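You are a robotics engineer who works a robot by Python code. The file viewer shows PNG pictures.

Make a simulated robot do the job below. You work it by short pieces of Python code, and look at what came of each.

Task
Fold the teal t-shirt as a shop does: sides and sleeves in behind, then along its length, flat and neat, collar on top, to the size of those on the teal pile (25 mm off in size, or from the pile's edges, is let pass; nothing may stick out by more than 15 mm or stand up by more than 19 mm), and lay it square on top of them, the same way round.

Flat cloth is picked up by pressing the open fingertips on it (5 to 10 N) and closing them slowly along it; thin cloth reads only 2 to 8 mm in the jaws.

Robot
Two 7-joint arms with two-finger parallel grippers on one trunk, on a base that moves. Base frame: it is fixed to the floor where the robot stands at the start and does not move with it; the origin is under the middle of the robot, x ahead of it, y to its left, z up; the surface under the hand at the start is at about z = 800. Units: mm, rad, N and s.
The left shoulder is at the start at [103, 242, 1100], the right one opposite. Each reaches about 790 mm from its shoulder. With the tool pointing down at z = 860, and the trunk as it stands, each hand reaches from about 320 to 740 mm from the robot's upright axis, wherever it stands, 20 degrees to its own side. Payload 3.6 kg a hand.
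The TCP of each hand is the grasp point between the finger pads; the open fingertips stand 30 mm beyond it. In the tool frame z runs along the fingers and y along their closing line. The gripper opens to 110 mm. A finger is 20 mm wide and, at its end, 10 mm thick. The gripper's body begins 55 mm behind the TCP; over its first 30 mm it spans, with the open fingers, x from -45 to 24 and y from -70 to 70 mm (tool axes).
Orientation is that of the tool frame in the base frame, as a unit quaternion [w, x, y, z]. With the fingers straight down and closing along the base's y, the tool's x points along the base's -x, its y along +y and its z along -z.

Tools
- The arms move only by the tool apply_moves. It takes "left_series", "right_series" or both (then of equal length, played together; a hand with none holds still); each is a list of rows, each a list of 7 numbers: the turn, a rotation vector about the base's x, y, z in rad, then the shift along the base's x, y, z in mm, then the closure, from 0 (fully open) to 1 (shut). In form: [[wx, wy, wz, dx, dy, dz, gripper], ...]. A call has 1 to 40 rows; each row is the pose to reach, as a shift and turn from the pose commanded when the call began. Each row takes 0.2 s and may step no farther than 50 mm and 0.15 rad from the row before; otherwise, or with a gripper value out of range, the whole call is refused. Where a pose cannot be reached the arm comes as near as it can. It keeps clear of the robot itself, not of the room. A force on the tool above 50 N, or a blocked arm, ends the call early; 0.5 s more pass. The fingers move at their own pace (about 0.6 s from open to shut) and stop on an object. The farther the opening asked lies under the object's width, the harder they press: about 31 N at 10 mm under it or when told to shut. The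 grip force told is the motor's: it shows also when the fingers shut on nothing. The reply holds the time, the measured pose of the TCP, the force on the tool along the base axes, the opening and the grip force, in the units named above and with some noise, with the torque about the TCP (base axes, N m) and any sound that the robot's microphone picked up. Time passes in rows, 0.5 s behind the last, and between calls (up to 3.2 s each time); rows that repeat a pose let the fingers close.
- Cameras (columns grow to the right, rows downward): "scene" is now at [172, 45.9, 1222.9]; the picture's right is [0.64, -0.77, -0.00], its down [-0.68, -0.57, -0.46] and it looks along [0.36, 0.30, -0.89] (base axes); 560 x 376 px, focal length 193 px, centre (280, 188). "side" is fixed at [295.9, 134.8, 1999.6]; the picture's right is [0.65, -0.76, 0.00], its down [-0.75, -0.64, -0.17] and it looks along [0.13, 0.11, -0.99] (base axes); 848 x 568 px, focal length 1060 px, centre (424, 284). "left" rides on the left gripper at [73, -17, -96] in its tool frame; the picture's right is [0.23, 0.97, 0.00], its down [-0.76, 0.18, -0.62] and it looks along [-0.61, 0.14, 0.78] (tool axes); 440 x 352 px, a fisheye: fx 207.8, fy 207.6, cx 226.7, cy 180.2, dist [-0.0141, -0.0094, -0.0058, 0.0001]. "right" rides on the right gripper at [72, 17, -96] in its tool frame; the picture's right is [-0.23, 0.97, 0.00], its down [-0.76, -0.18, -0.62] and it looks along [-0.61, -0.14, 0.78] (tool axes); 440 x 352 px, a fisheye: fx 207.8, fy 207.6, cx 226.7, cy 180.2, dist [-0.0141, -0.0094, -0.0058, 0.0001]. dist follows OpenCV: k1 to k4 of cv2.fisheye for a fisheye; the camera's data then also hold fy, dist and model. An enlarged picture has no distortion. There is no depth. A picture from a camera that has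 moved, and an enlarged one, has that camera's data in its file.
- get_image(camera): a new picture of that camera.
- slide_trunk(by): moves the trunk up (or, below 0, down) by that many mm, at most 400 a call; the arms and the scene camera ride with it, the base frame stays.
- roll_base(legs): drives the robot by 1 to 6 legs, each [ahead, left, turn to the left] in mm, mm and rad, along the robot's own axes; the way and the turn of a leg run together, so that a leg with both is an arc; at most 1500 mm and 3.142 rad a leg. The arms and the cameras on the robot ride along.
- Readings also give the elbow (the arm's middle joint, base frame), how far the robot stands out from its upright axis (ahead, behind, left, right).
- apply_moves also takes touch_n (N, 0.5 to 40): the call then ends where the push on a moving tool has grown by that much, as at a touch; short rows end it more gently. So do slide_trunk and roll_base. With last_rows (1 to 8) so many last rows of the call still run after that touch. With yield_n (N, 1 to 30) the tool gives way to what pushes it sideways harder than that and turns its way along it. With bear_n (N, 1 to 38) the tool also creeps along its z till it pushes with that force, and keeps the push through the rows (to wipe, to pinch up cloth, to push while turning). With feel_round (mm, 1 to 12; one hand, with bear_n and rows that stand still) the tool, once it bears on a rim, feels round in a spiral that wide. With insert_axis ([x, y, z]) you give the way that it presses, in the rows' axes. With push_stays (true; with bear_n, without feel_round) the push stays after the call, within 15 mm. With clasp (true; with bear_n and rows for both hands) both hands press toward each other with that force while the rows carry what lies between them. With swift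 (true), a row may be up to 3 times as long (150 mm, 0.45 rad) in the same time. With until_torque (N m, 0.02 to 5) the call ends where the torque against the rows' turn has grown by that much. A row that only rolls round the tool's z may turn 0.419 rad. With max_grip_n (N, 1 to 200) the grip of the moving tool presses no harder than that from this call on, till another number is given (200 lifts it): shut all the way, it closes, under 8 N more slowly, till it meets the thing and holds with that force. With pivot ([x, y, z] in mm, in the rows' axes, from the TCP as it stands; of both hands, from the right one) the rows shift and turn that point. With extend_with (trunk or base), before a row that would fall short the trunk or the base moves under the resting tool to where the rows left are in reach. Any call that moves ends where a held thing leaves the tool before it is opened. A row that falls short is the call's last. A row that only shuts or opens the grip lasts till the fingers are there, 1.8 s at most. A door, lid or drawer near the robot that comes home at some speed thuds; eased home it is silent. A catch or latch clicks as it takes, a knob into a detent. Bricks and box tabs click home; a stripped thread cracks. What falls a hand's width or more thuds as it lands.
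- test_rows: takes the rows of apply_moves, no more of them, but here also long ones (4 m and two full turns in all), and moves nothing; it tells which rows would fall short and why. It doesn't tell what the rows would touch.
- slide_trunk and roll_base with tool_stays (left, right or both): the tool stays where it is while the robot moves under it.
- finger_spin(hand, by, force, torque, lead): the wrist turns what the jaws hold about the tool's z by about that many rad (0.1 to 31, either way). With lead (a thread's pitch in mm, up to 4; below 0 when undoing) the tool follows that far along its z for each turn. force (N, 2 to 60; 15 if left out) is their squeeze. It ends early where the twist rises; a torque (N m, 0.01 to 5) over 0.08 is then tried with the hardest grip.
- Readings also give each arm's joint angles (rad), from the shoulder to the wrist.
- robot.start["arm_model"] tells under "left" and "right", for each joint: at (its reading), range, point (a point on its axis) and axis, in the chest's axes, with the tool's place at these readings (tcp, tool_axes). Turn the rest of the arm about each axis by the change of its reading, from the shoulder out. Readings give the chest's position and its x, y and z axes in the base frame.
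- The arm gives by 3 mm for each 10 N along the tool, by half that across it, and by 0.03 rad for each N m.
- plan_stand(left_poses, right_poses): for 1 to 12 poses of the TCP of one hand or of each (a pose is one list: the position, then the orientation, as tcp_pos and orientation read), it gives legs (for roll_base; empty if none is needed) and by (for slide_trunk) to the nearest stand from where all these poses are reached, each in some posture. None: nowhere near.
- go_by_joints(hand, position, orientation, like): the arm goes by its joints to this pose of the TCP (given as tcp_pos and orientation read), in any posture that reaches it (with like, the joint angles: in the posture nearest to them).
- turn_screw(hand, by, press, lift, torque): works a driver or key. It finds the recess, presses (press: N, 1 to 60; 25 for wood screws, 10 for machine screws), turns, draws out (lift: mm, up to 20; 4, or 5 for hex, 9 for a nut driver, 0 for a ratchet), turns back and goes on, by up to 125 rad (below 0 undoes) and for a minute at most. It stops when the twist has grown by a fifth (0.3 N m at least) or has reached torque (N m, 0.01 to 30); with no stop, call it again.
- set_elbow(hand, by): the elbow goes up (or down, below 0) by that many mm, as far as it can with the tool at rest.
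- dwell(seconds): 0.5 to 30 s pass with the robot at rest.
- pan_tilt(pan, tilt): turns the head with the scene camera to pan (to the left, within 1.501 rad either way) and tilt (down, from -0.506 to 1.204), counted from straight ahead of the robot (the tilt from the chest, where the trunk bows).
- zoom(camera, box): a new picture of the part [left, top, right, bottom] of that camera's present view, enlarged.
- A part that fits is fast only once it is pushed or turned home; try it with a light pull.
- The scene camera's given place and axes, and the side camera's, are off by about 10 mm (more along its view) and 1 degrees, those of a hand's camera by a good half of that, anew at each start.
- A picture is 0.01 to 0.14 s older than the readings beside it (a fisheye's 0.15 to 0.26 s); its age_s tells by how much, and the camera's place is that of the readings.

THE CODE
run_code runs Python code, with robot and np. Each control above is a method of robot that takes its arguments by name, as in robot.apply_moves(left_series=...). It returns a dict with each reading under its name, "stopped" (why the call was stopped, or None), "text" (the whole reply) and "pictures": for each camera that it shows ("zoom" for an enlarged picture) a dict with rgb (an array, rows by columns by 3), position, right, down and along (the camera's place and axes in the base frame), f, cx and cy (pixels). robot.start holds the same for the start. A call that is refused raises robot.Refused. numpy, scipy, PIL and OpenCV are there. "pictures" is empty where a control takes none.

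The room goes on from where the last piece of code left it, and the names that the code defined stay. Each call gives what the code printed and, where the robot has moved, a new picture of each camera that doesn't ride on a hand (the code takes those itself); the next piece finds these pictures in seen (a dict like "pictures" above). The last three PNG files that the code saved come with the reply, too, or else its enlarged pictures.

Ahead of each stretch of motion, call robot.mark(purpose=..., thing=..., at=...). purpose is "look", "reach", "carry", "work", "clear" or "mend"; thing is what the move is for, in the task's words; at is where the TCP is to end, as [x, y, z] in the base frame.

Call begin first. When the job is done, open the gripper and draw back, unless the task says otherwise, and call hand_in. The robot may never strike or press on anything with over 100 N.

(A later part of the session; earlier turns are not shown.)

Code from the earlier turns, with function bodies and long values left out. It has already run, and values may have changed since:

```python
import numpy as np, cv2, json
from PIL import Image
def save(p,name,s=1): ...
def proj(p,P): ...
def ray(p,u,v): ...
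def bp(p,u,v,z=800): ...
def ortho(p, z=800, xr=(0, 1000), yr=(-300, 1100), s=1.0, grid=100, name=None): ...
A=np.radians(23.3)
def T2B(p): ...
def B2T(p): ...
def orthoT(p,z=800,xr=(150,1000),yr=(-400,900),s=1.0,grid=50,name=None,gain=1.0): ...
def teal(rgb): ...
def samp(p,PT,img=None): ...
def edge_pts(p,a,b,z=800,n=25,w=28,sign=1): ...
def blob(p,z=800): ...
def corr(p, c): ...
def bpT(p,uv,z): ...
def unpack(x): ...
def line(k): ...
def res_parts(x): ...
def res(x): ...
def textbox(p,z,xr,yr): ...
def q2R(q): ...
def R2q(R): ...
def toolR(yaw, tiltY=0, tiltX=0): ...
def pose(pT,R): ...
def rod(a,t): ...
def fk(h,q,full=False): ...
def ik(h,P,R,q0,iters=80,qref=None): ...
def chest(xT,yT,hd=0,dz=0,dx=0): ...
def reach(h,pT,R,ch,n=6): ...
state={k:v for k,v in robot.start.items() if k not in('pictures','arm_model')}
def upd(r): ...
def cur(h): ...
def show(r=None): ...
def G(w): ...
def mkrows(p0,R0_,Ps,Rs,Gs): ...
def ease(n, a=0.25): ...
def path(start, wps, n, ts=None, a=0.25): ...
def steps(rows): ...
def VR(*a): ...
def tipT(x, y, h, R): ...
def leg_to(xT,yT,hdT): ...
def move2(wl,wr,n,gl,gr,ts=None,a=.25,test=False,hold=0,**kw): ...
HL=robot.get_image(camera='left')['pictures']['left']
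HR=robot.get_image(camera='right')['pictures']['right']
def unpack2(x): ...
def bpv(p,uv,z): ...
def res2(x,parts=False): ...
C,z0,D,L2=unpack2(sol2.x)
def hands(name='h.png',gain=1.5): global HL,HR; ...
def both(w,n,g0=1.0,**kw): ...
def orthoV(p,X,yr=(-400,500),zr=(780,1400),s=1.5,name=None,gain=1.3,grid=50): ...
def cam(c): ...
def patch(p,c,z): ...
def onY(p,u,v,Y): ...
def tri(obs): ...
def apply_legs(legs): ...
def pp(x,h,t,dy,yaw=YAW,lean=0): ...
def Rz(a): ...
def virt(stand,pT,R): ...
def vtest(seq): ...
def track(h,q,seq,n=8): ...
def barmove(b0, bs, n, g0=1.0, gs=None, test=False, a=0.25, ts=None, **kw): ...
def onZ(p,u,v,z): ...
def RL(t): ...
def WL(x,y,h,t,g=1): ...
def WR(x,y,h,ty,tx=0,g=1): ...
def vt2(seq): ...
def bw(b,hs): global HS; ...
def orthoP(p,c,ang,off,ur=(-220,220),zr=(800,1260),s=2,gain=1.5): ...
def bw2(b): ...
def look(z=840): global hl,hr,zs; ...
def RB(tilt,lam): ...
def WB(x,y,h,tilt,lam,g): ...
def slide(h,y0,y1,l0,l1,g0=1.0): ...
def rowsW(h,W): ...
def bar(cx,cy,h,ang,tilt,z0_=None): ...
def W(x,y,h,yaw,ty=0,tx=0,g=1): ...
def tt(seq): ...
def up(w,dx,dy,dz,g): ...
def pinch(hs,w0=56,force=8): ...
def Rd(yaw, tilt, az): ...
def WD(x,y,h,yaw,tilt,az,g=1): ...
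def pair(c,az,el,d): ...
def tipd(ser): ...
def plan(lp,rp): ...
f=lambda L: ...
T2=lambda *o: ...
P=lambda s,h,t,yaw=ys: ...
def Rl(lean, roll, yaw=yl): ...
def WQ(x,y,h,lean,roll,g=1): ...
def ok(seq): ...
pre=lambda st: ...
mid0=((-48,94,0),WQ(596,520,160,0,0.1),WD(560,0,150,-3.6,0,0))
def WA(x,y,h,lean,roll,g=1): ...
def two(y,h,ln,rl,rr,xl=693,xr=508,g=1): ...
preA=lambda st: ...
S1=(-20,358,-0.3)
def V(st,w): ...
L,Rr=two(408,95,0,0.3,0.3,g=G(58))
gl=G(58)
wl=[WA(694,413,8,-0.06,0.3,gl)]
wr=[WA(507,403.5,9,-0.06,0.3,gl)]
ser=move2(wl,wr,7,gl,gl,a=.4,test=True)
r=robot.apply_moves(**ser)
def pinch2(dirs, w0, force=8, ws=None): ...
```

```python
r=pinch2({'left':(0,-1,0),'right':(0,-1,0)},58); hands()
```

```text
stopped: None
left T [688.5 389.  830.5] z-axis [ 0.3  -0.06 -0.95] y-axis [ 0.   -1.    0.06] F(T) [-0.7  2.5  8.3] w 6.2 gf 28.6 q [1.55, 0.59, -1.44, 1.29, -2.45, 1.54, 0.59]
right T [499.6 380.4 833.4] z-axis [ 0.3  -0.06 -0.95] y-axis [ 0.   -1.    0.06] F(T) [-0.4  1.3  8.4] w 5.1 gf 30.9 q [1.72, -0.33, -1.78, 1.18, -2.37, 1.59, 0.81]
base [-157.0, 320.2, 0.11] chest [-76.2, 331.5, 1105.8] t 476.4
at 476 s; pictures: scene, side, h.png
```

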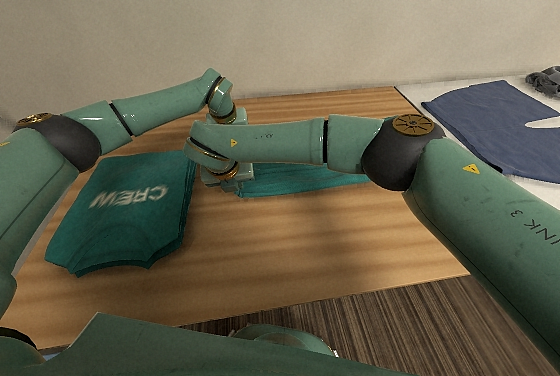

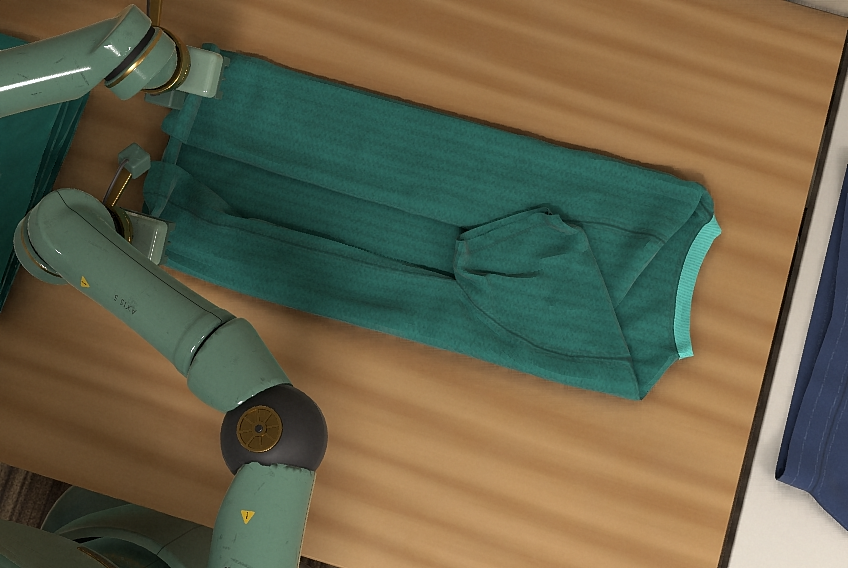

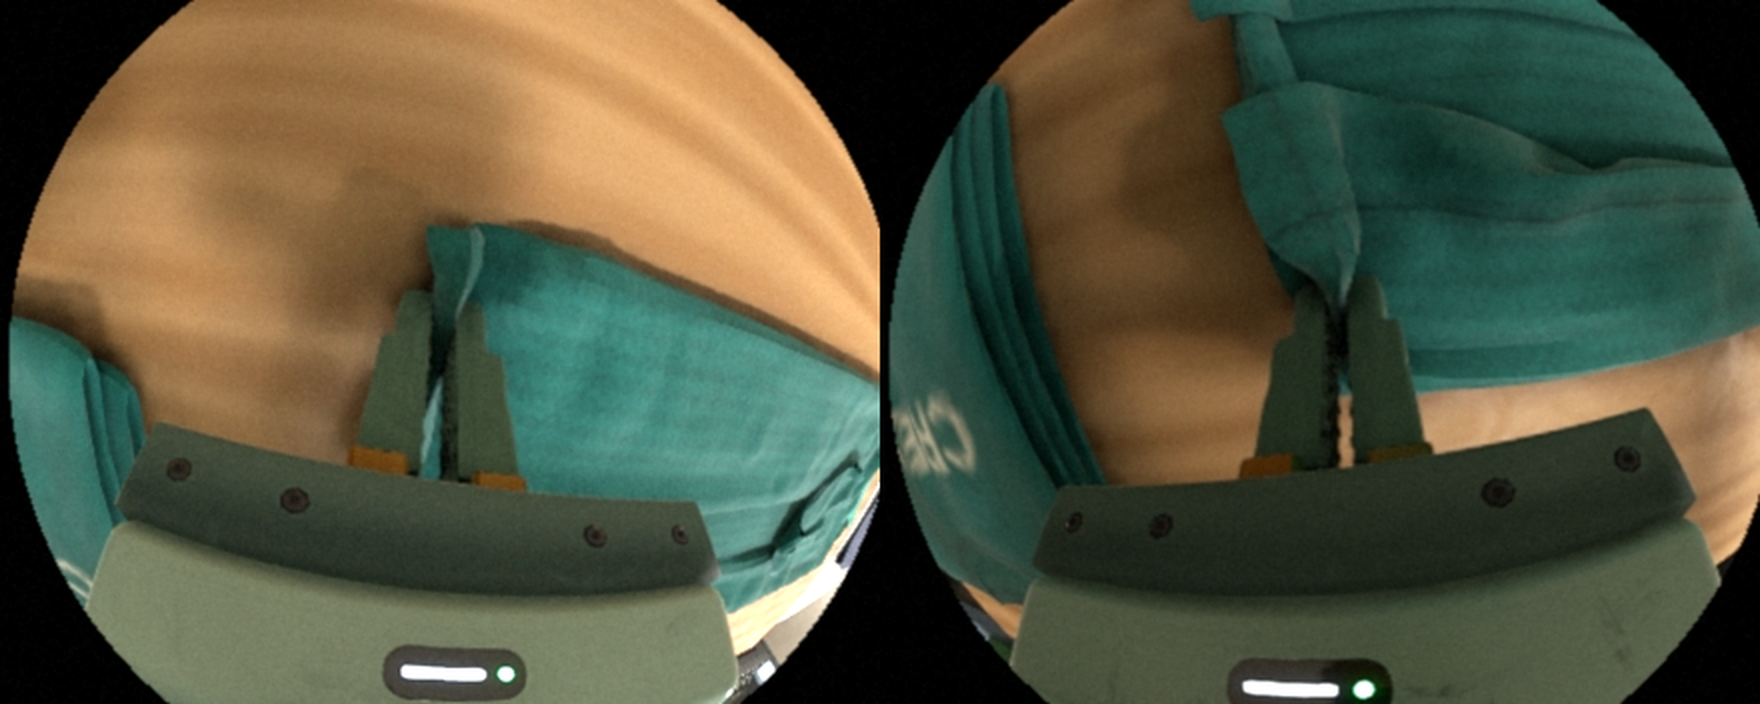

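```python
XL,XR,DY=697.5,508.5,4.3
def hem(y,h,ln,ro,g=1,dx=0): return WA(XL+dx,y+DY,h-1,ln,ro,g),WA(XR,y-DY,h+1,ln,ro,g)
def mv(keys,n,g0=1,ts=None,a=.25,go=True,**kw):
    W_=[hem(*k) for k in keys]; ser=move2([w[0] for w in W_],[w[1] for w in W_],n,g0,g0,ts=ts,a=a,test=True)
    if go and 'every row' in robot.test_rows(**ser)['text']:
        r=robot.apply_moves(**ser,**kw); show(r); return r
robot.mark(purpose='work',thing='teal t-shirt: fold it along its length, hem onto shoulders',at=T2B([697,-150,860]).tolist())
r=mv([(378,40,0.02,0.33),(358,100,0.13,0.4),(325,150,0.22,0.45)],11); hands()
sc=cam('scene'); save(np.clip(sc['rgb']*1.4,0,255),'b.png',2.5)
st2=(-18,356-435,-0.297)
print(ok([(st2,*hem(-110,150,0.22,0.45)),(st2,*hem(-142,80,0.4,0.45)),(st2,*hem(-152,30,0.5,0.45)),(st2,*hem(-195,40,0.42,0.45))]))
```

```text
left max step (np.float64(18.1), np.float64(0.041))
right max step (np.float64(18.0), np.float64(0.039))
every row is in reach
stopped: None
left T [685.  322.6 972.6] z-axis [ 0.43  0.2  -0.88] y-axis [-0.   -0.97 -0.22] F(T) [-0.5  0.1 -0.3] w 5.9 gf 27.4 q [1.95, 0.32, -1.7, 1.19, -2.51, 1.9, 0.51]
right T [496.4 312.6 975.5] z-axis [ 0.43  0.2  -0.88] y-axis [-0.   -0.98 -0.22] F(T) [-0.4 -0.4 -0.2] w 4.7 gf 30.9 q [1.87, 0.09, -1.51, 1.68, -2.34, 1.56, 0.92]
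base [-157.0, 320.2, 0.11] chest [-74.5, 331.6, 1106.1] t 479.1
OK
at 479 s; pictures: scene, side, h.png, b.png
```

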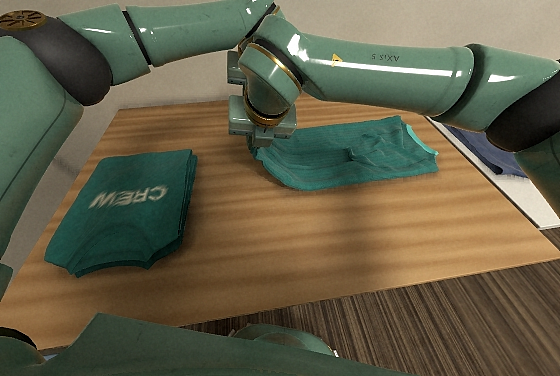

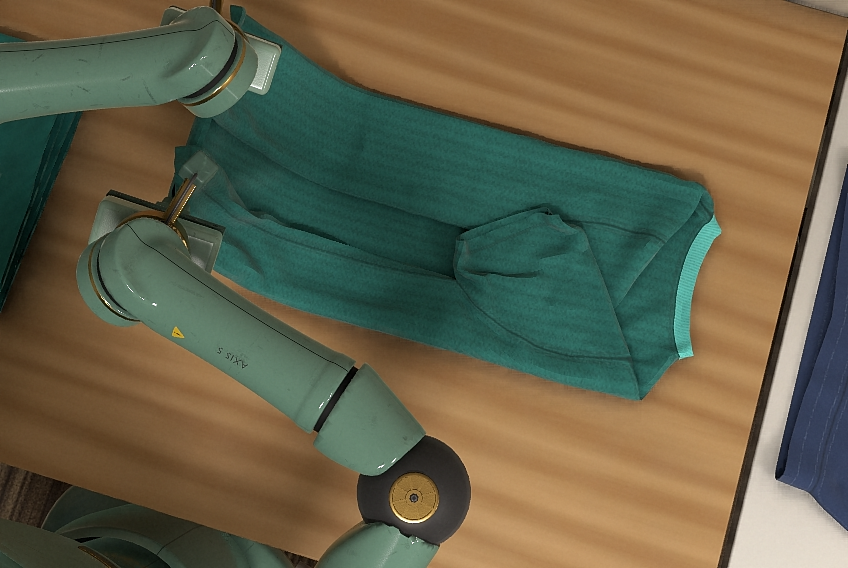

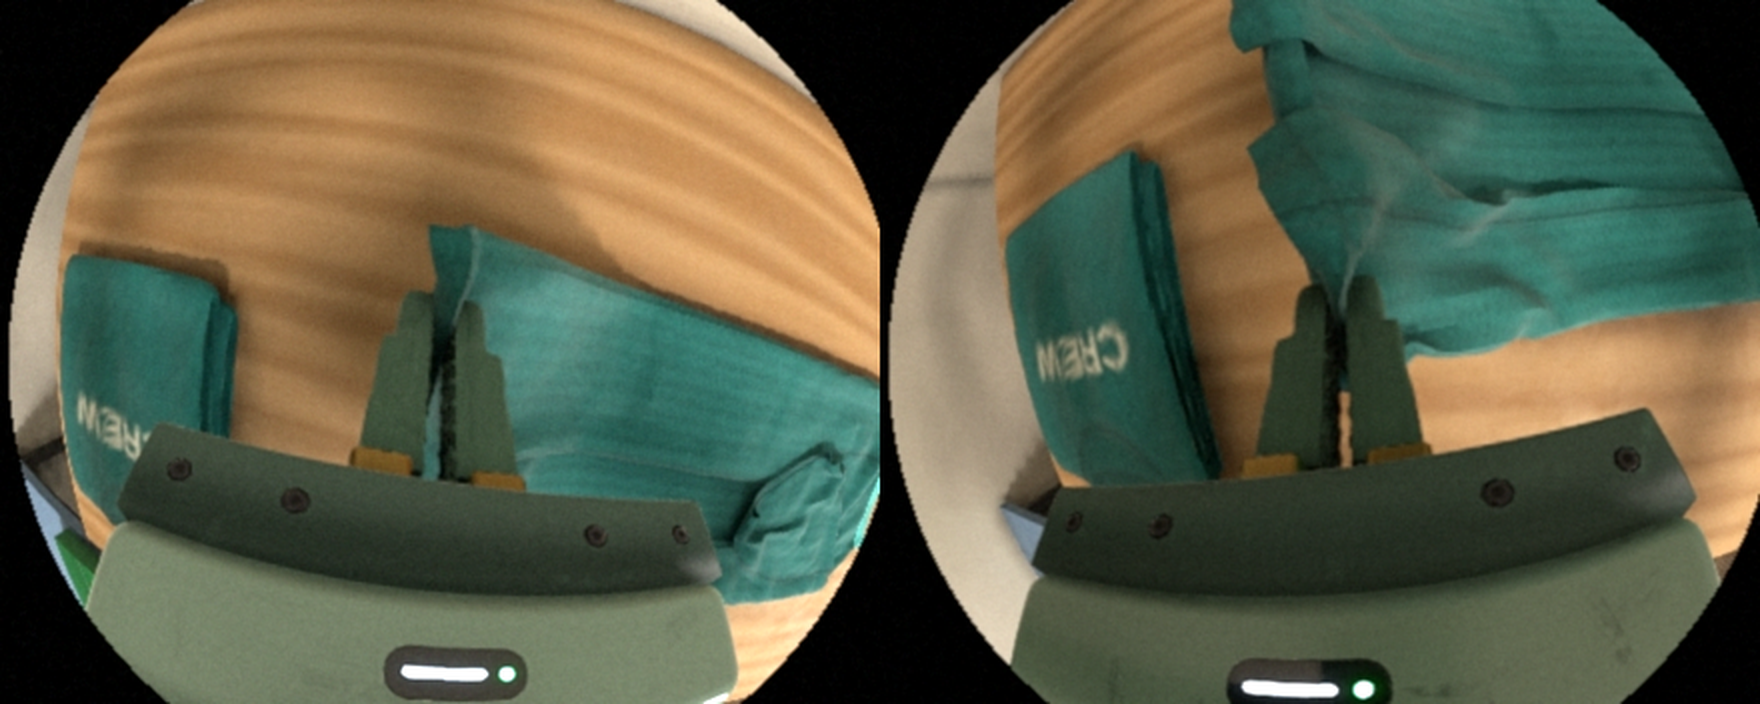

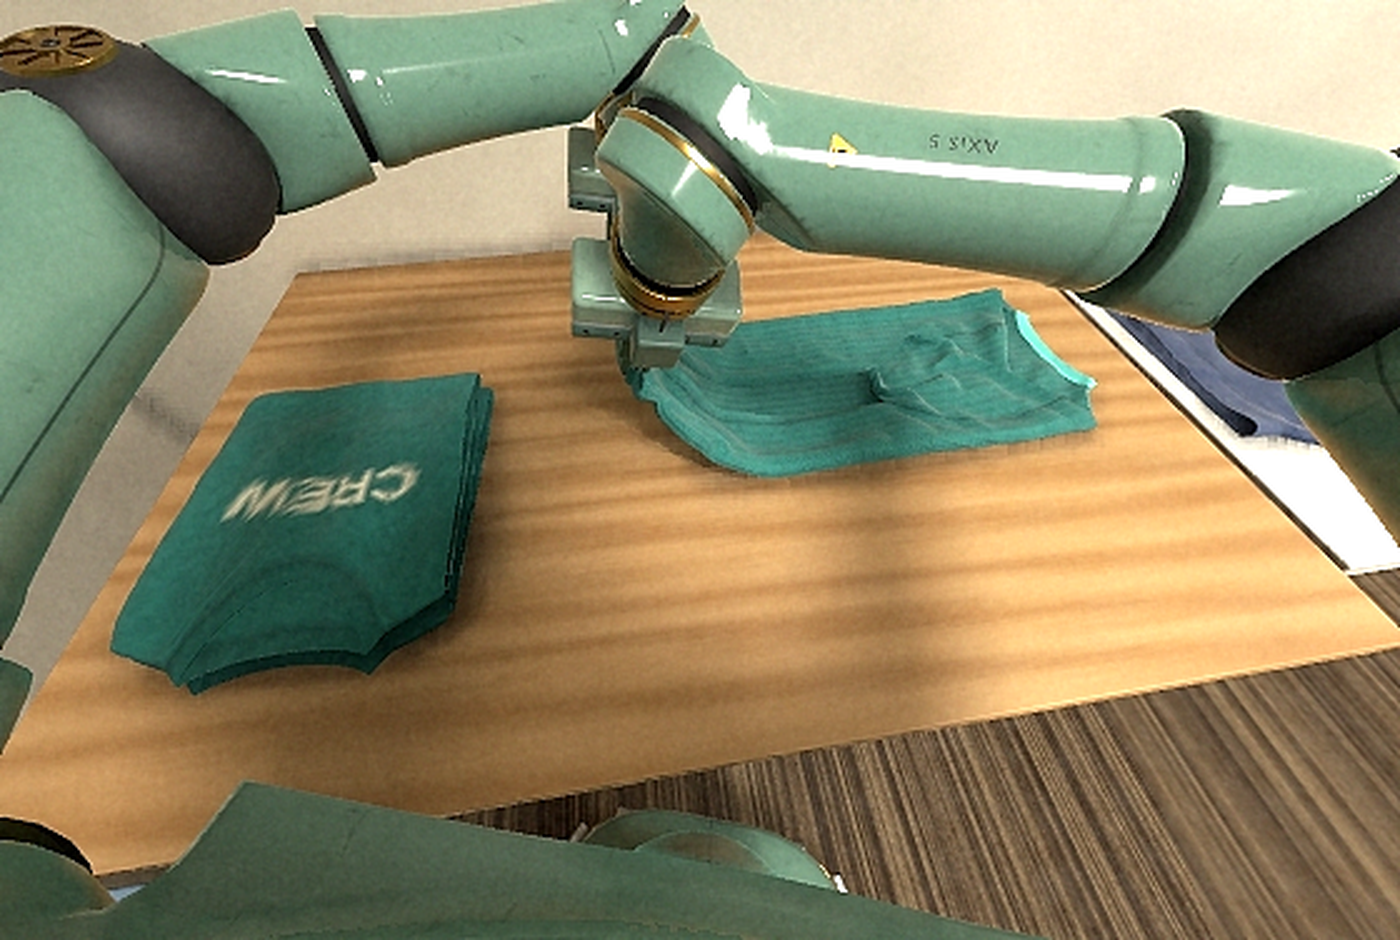

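```python
st2=(-18,-78,-0.297)
print(ok([(st2,*hem(-25,150,0.22,0.45)),(st2,*hem(-90,88,0.38,0.45)),(st2,*hem(-150,30,0.5,0.45)),(st2,*hem(-195,40,0.42,0.45))]))
r=robot.roll_base(legs=[leg_to(-18,8,-0.297)]); show(r)
x,y,hd=state['robot x, y, heading']; print(B2T([x,y,0]),hd-A)
hands(); sc=cam('scene'); save(np.clip(sc['rgb']*1.4,0,255),'b.png',2.5)
```

```text
OK
stopped: None
left T [682.4 -29.5 972.2] z-axis [ 0.43  0.2  -0.88] y-axis [-0.01 -0.97 -0.22] F(T) [-0.2  0.4 -0.3] w 5.9 gf 27.3 q [1.95, 0.32, -1.7, 1.19, -2.51, 1.9, 0.51]
right T [493.8 -38.2 975. ] z-axis [ 0.43  0.19 -0.88] y-axis [-0.   -0.98 -0.22] F(T) [-0.4  0.1 -0.2] w 4.7 gf 31.0 q [1.87, 0.09, -1.51, 1.68, -2.34, 1.56, 0.92]
base [-23.1, -1.6, 0.1] chest [60.7, 11.0, 1105.9] t 481.7
[-21.84898421   7.6675869    0.        ] -0.3066617157146788
at 482 s; pictures: scene, side, h.png, b.png
```

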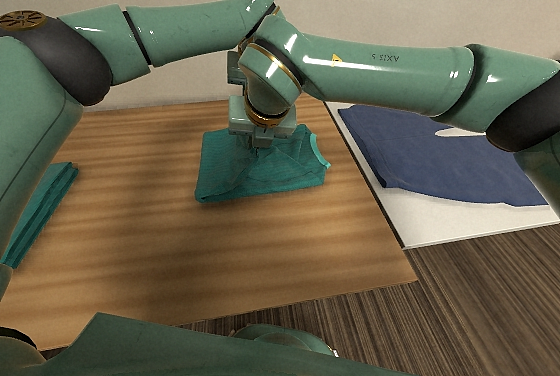

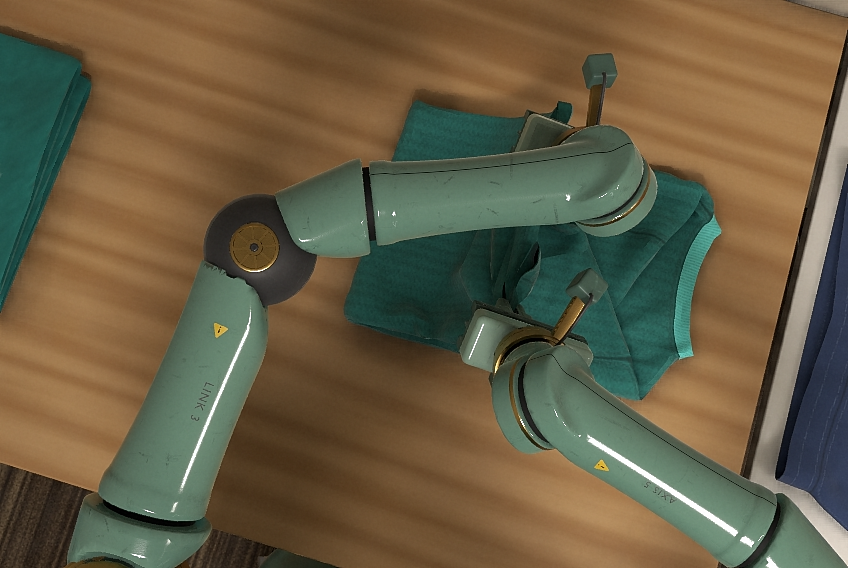

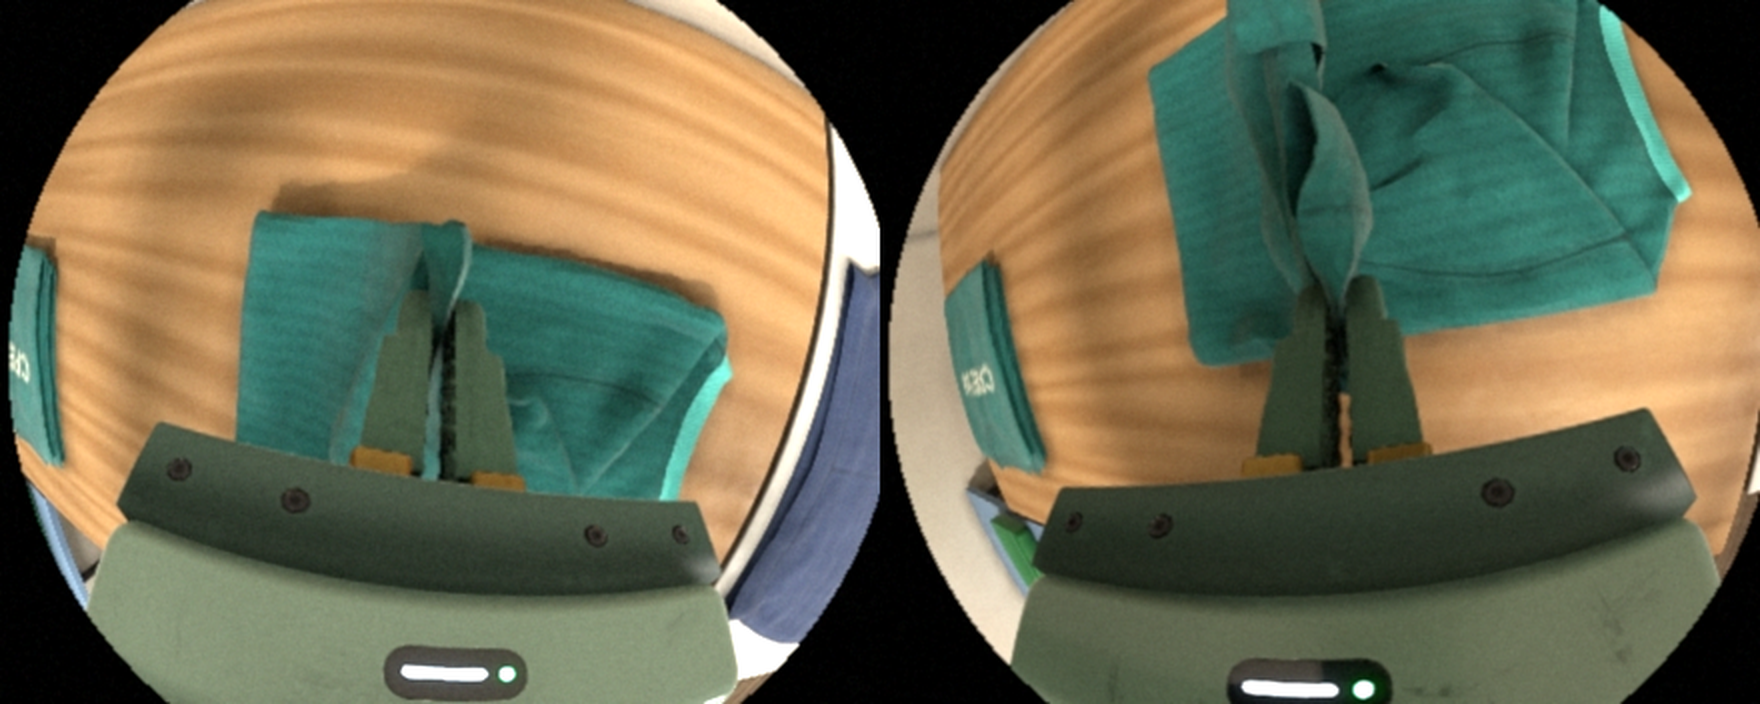

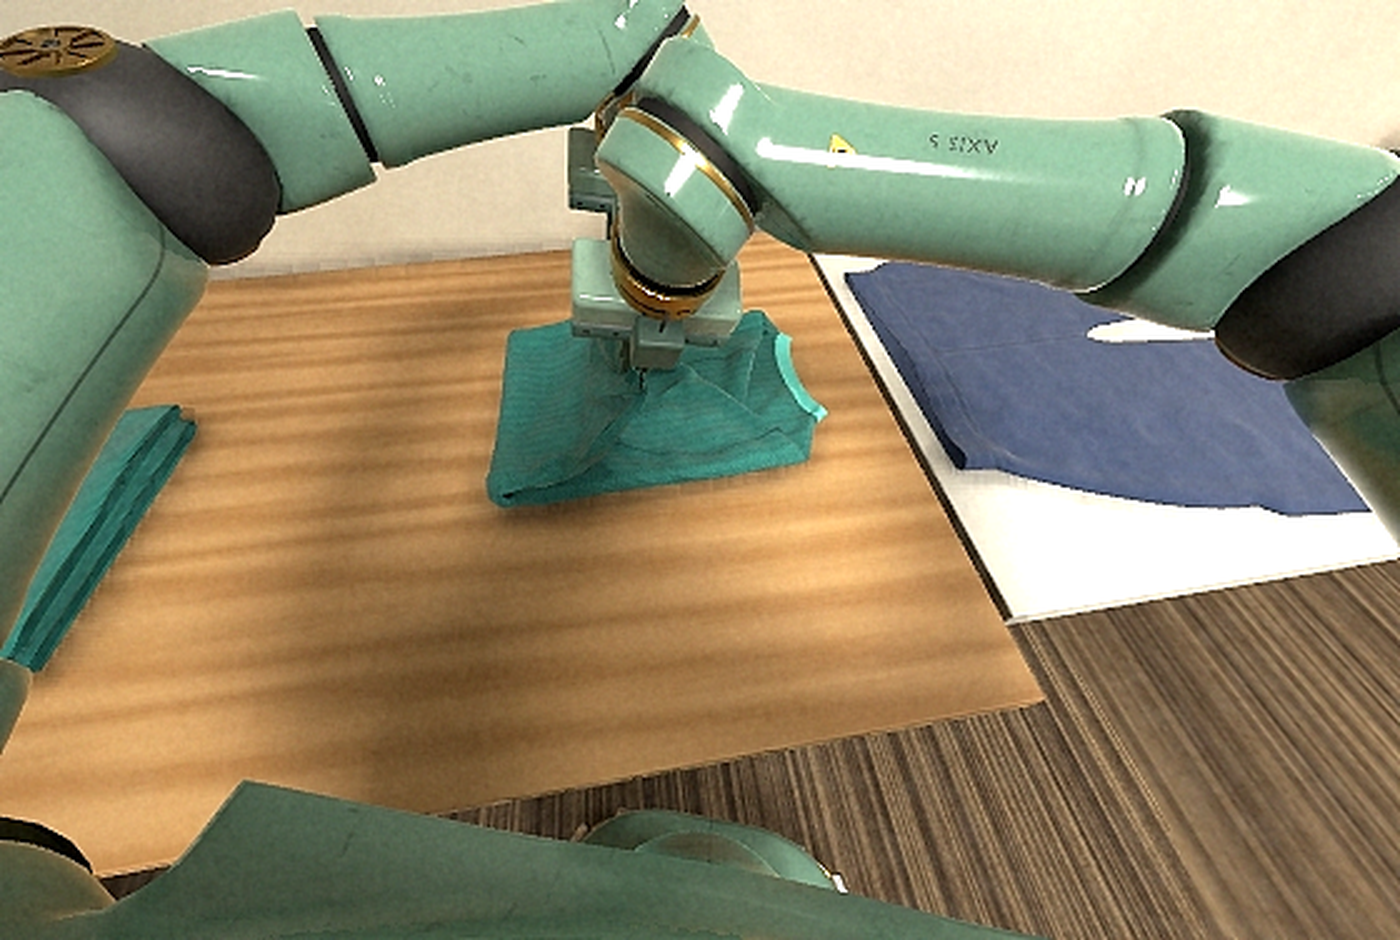

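```python
sd=cam('side'); a=orthoT(sd,815,(420,780),(-290,200),1.8,25,None,1.5)
r=robot.roll_base(legs=[leg_to(-18,-82,-0.305)],tool_stays='both'); show(r)
x,y,hd=state['robot x, y, heading']; print(B2T([x,y,0]),hd-A)
r=mv([(-85,90,0.38,0.45),(-138,34,0.5,0.45)],11); hands()
sd=cam('side'); b=orthoT(sd,815,(420,780),(-290,200),1.8,25,None,1.5); Image.fromarray(np.hstack([a,b])).save('o.png')
sc=cam('scene'); save(np.clip(sc['rgb']*1.4,0,255),'b.png',2.5)
```

```text
stopped: None
left T [683.4 -29.9 972. ] z-axis [ 0.43  0.2  -0.88] y-axis [-0.01 -0.97 -0.22] F(T) [-0.3 -0.1 -0.2] w 5.9 gf 26.8 q [1.98, 0.6, -1.72, 1.46, -2.52, 1.88, 0.51]
right T [494.3 -38.2 975. ] z-axis [ 0.43  0.2  -0.88] y-axis [-0.   -0.98 -0.22] F(T) [-0.1 -0.2 -0.1] w 4.7 gf 30.9 q [1.89, -0.18, -1.52, 1.48, -2.36, 1.58, 0.99]
base [17.9, -76.1, 0.098] chest [100.4, -69.0, 1106.0] t 484.8
[-13.66082252 -76.97403412   0.        ] -0.3086617157146788
left max step (np.float64(18.1), np.float64(0.034))
right max step (np.float64(18.2), np.float64(0.034))
every row is in reach
stopped: None
left T [ 684.6 -147.2  858. ] z-axis [ 0.43  0.43 -0.79] y-axis [-0.   -0.88 -0.48] F(T) [-0.1  0.3  0.3] w 5.9 gf 27.1 q [1.79, -0.0, -1.98, 0.8, -2.48, 1.81, 0.51]
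right T [ 495.7 -155.9  859.4] z-axis [ 0.43  0.43 -0.79] y-axis [-0.   -0.88 -0.48] F(T) [-0.4  0.4  0.2] w 4.7 gf 31.3 q [1.48, 0.3, -1.5, 1.77, -2.46, 1.17, 1.02]
base [17.8, -76.1, 0.098] chest [100.3, -69.2, 1107.0] t 487.6
at 488 s; pictures: scene, side, h.png, o.png, b.png
```

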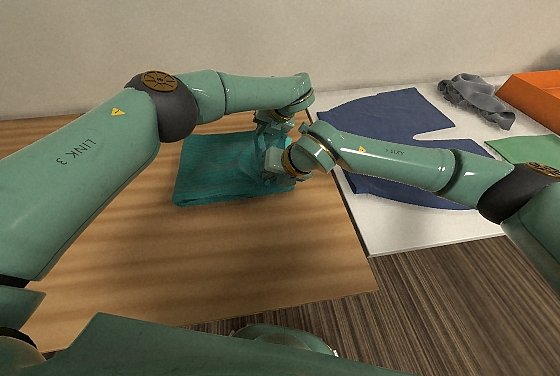

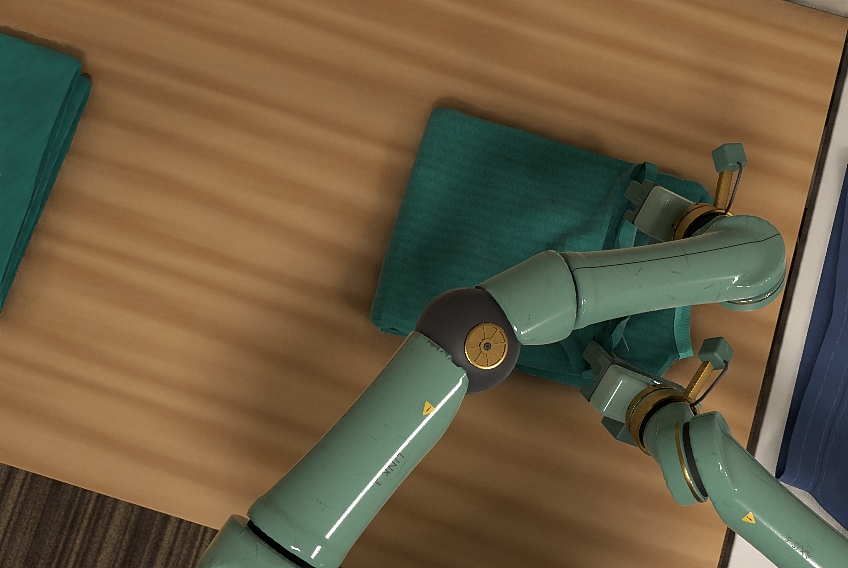

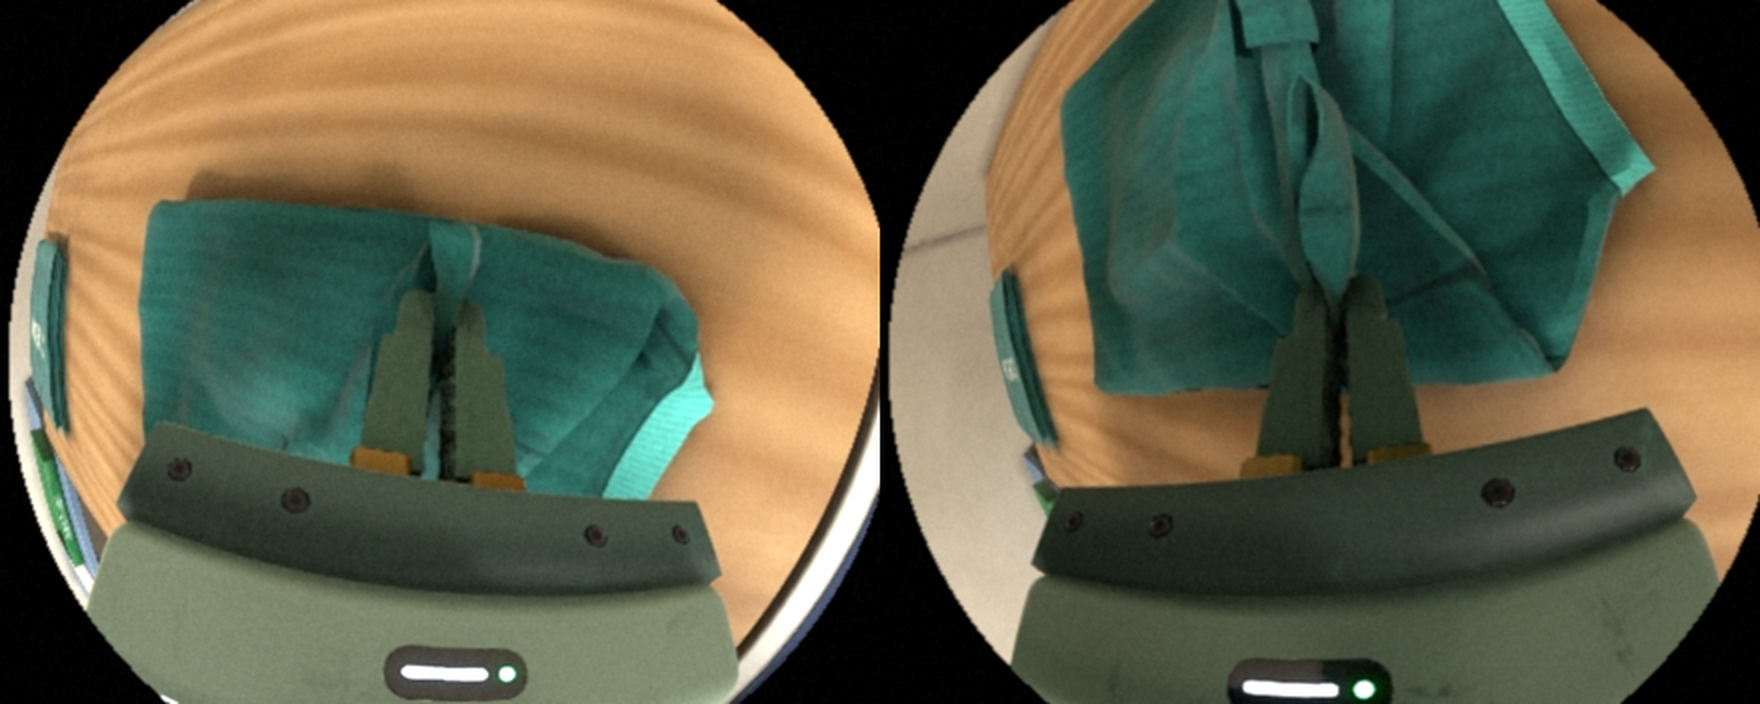

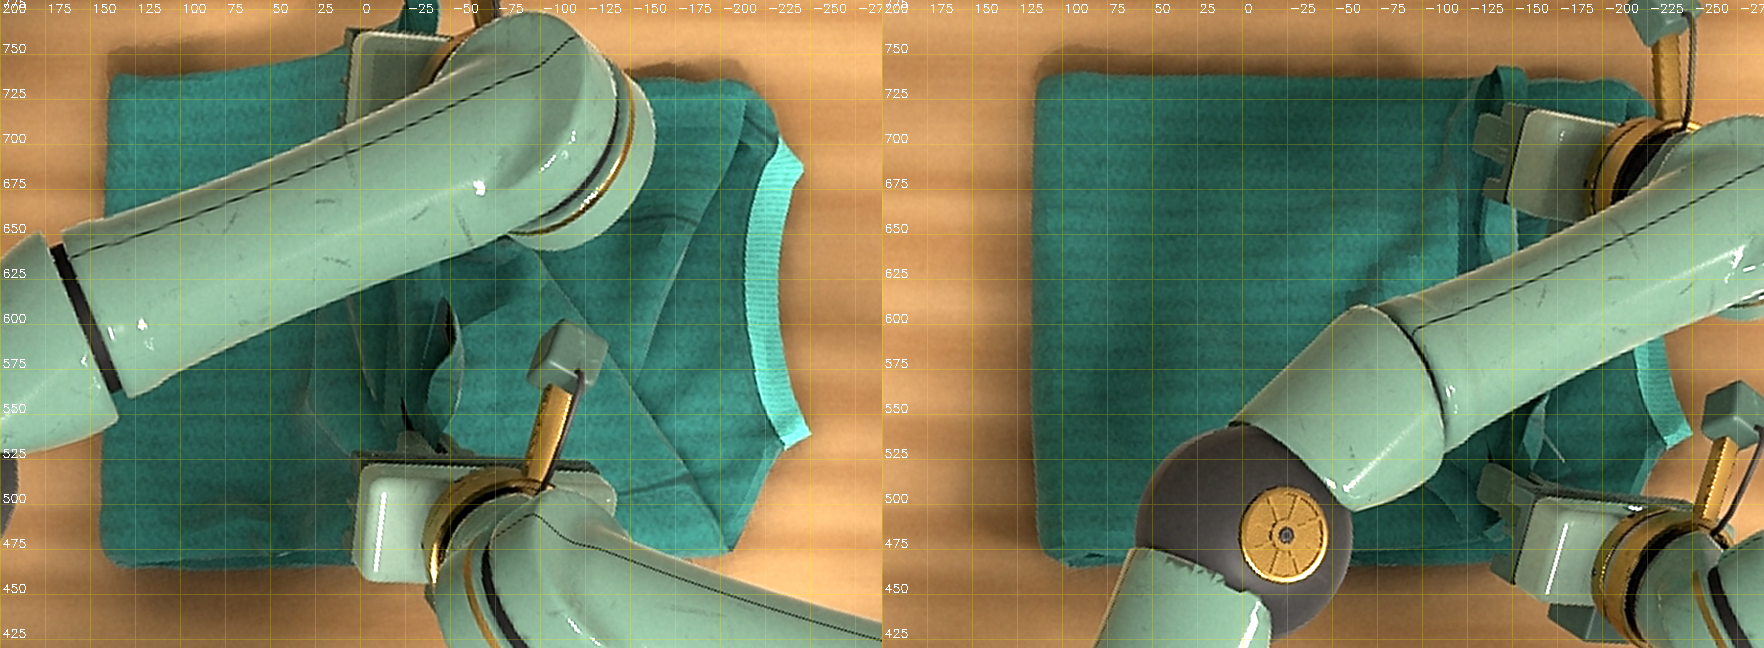

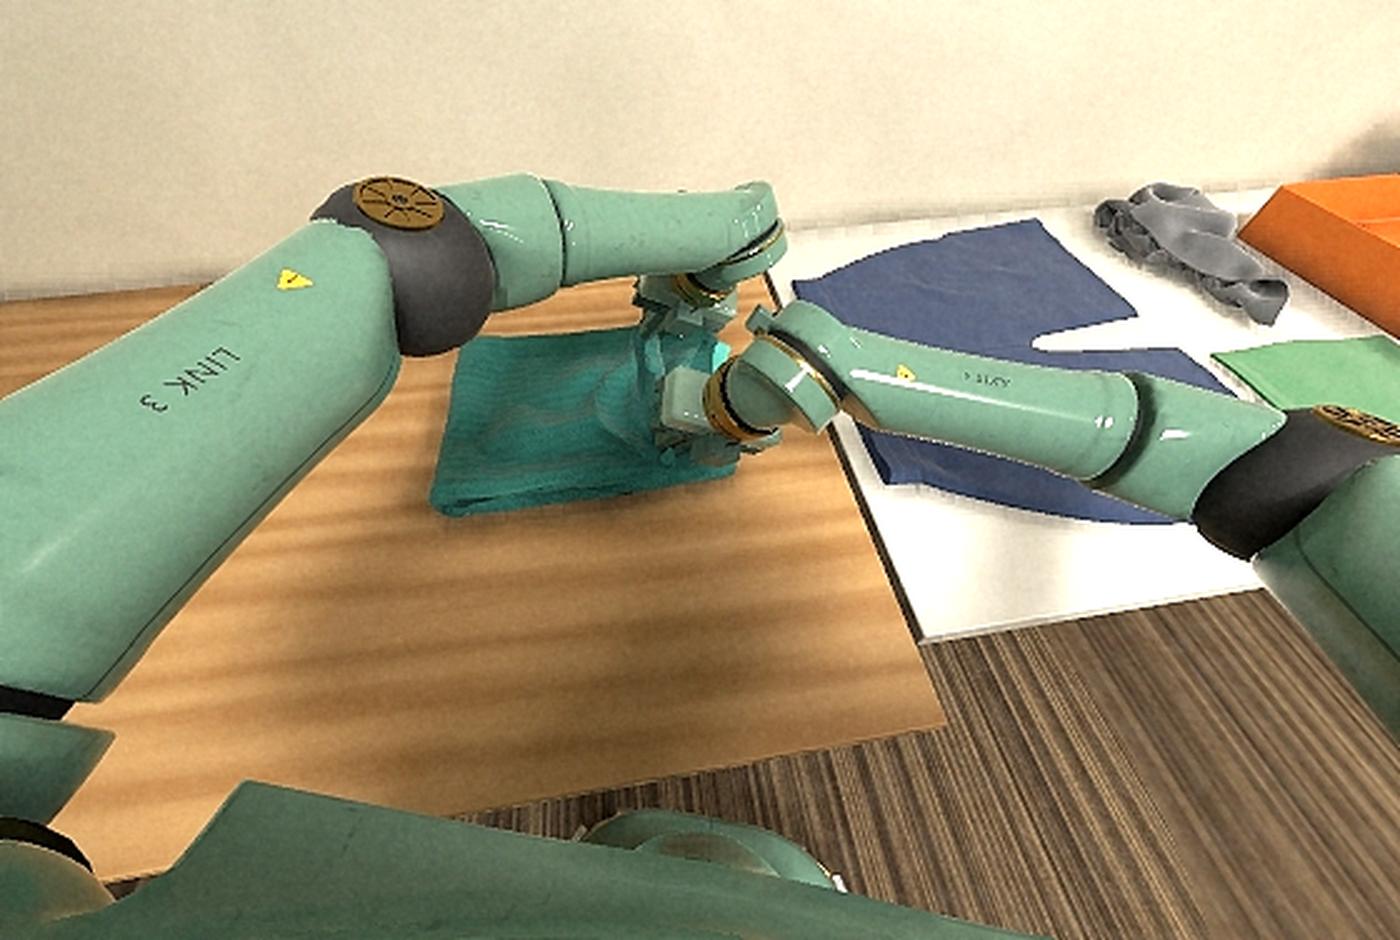

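```python
r=mv([(-156,29,0.5,0.45)],4,a=.5)
sd=cam('side'); a=orthoT(sd,815,(420,780),(-290,200),1.8,25,None,1.5)
robot.mark(purpose='clear',thing='hem of the teal t-shirt',at=T2B([690,-200,930]).tolist())
r=mv([(-158,30,0.48,0.45,G(20)),(-185,31,0.36,0.45,G(26)),(-218,34,0.22,0.45,G(28)),(-215,95,0.1,0.45,G(50))],14,ts=[0,.2,.45,.7,1],a=.2); hands()
sd=cam('side'); b=orthoT(sd,815,(420,780),(-290,200),1.8,25,None,1.5); Image.fromarray(np.hstack([a,b])).save('o.png')
sc=cam('scene'); save(np.clip(sc['rgb']*1.4,0,255),'b.png',2.5)
```

```text
left max step (np.float64(6.3), np.float64(0.001))
right max step (np.float64(6.2), np.float64(0.001))
every row is in reach
stopped: None
left T [ 683.8 -164.3  852.2] z-axis [ 0.43  0.43 -0.79] y-axis [-0.   -0.88 -0.48] F(T) [-0.2  0.3  0. ] w 5.9 gf 26.2 q [1.75, -0.09, -1.98, 0.67, -2.47, 1.79, 0.47]
right T [ 495.5 -173.   854.6] z-axis [ 0.43  0.43 -0.79] y-axis [-0.   -0.88 -0.48] F(T) [-0.2  0.4  0.2] w 4.7 gf 31.1 q [1.47, 0.35, -1.5, 1.78, -2.44, 1.15, 1.0]
base [17.8, -76.1, 0.098] chest [100.2, -69.1, 1107.0] t 489.5
left max step (np.float64(20.3), np.float64(0.047))
right max step (np.float64(20.3), np.float64(0.047))
every row is in reach
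stopped: None
left T [ 684.6 -213.7  922.4] z-axis [ 0.43  0.09 -0.9 ] y-axis [ 0.   -0.99 -0.1 ] F(T) [-0.1 -0.1  0.1] w 50.3 gf 0.1 q [1.86, 0.04, -1.74, 0.86, -2.37, 1.65, 0.66]
right T [ 495.5 -221.6  924.4] z-axis [ 0.44  0.09 -0.89] y-axis [ 0.  -1.  -0.1] F(T) [-0.6 -0.5 -0.1] w 51.1 gf 0.1 q [1.82, 0.31, -1.62, 1.82, -2.42, 1.53, 0.84]
base [17.8, -76.1, 0.098] chest [100.3, -69.2, 1107.0] t 493.3
at 493 s; pictures: scene, side, h.png, o.png, b.png
```

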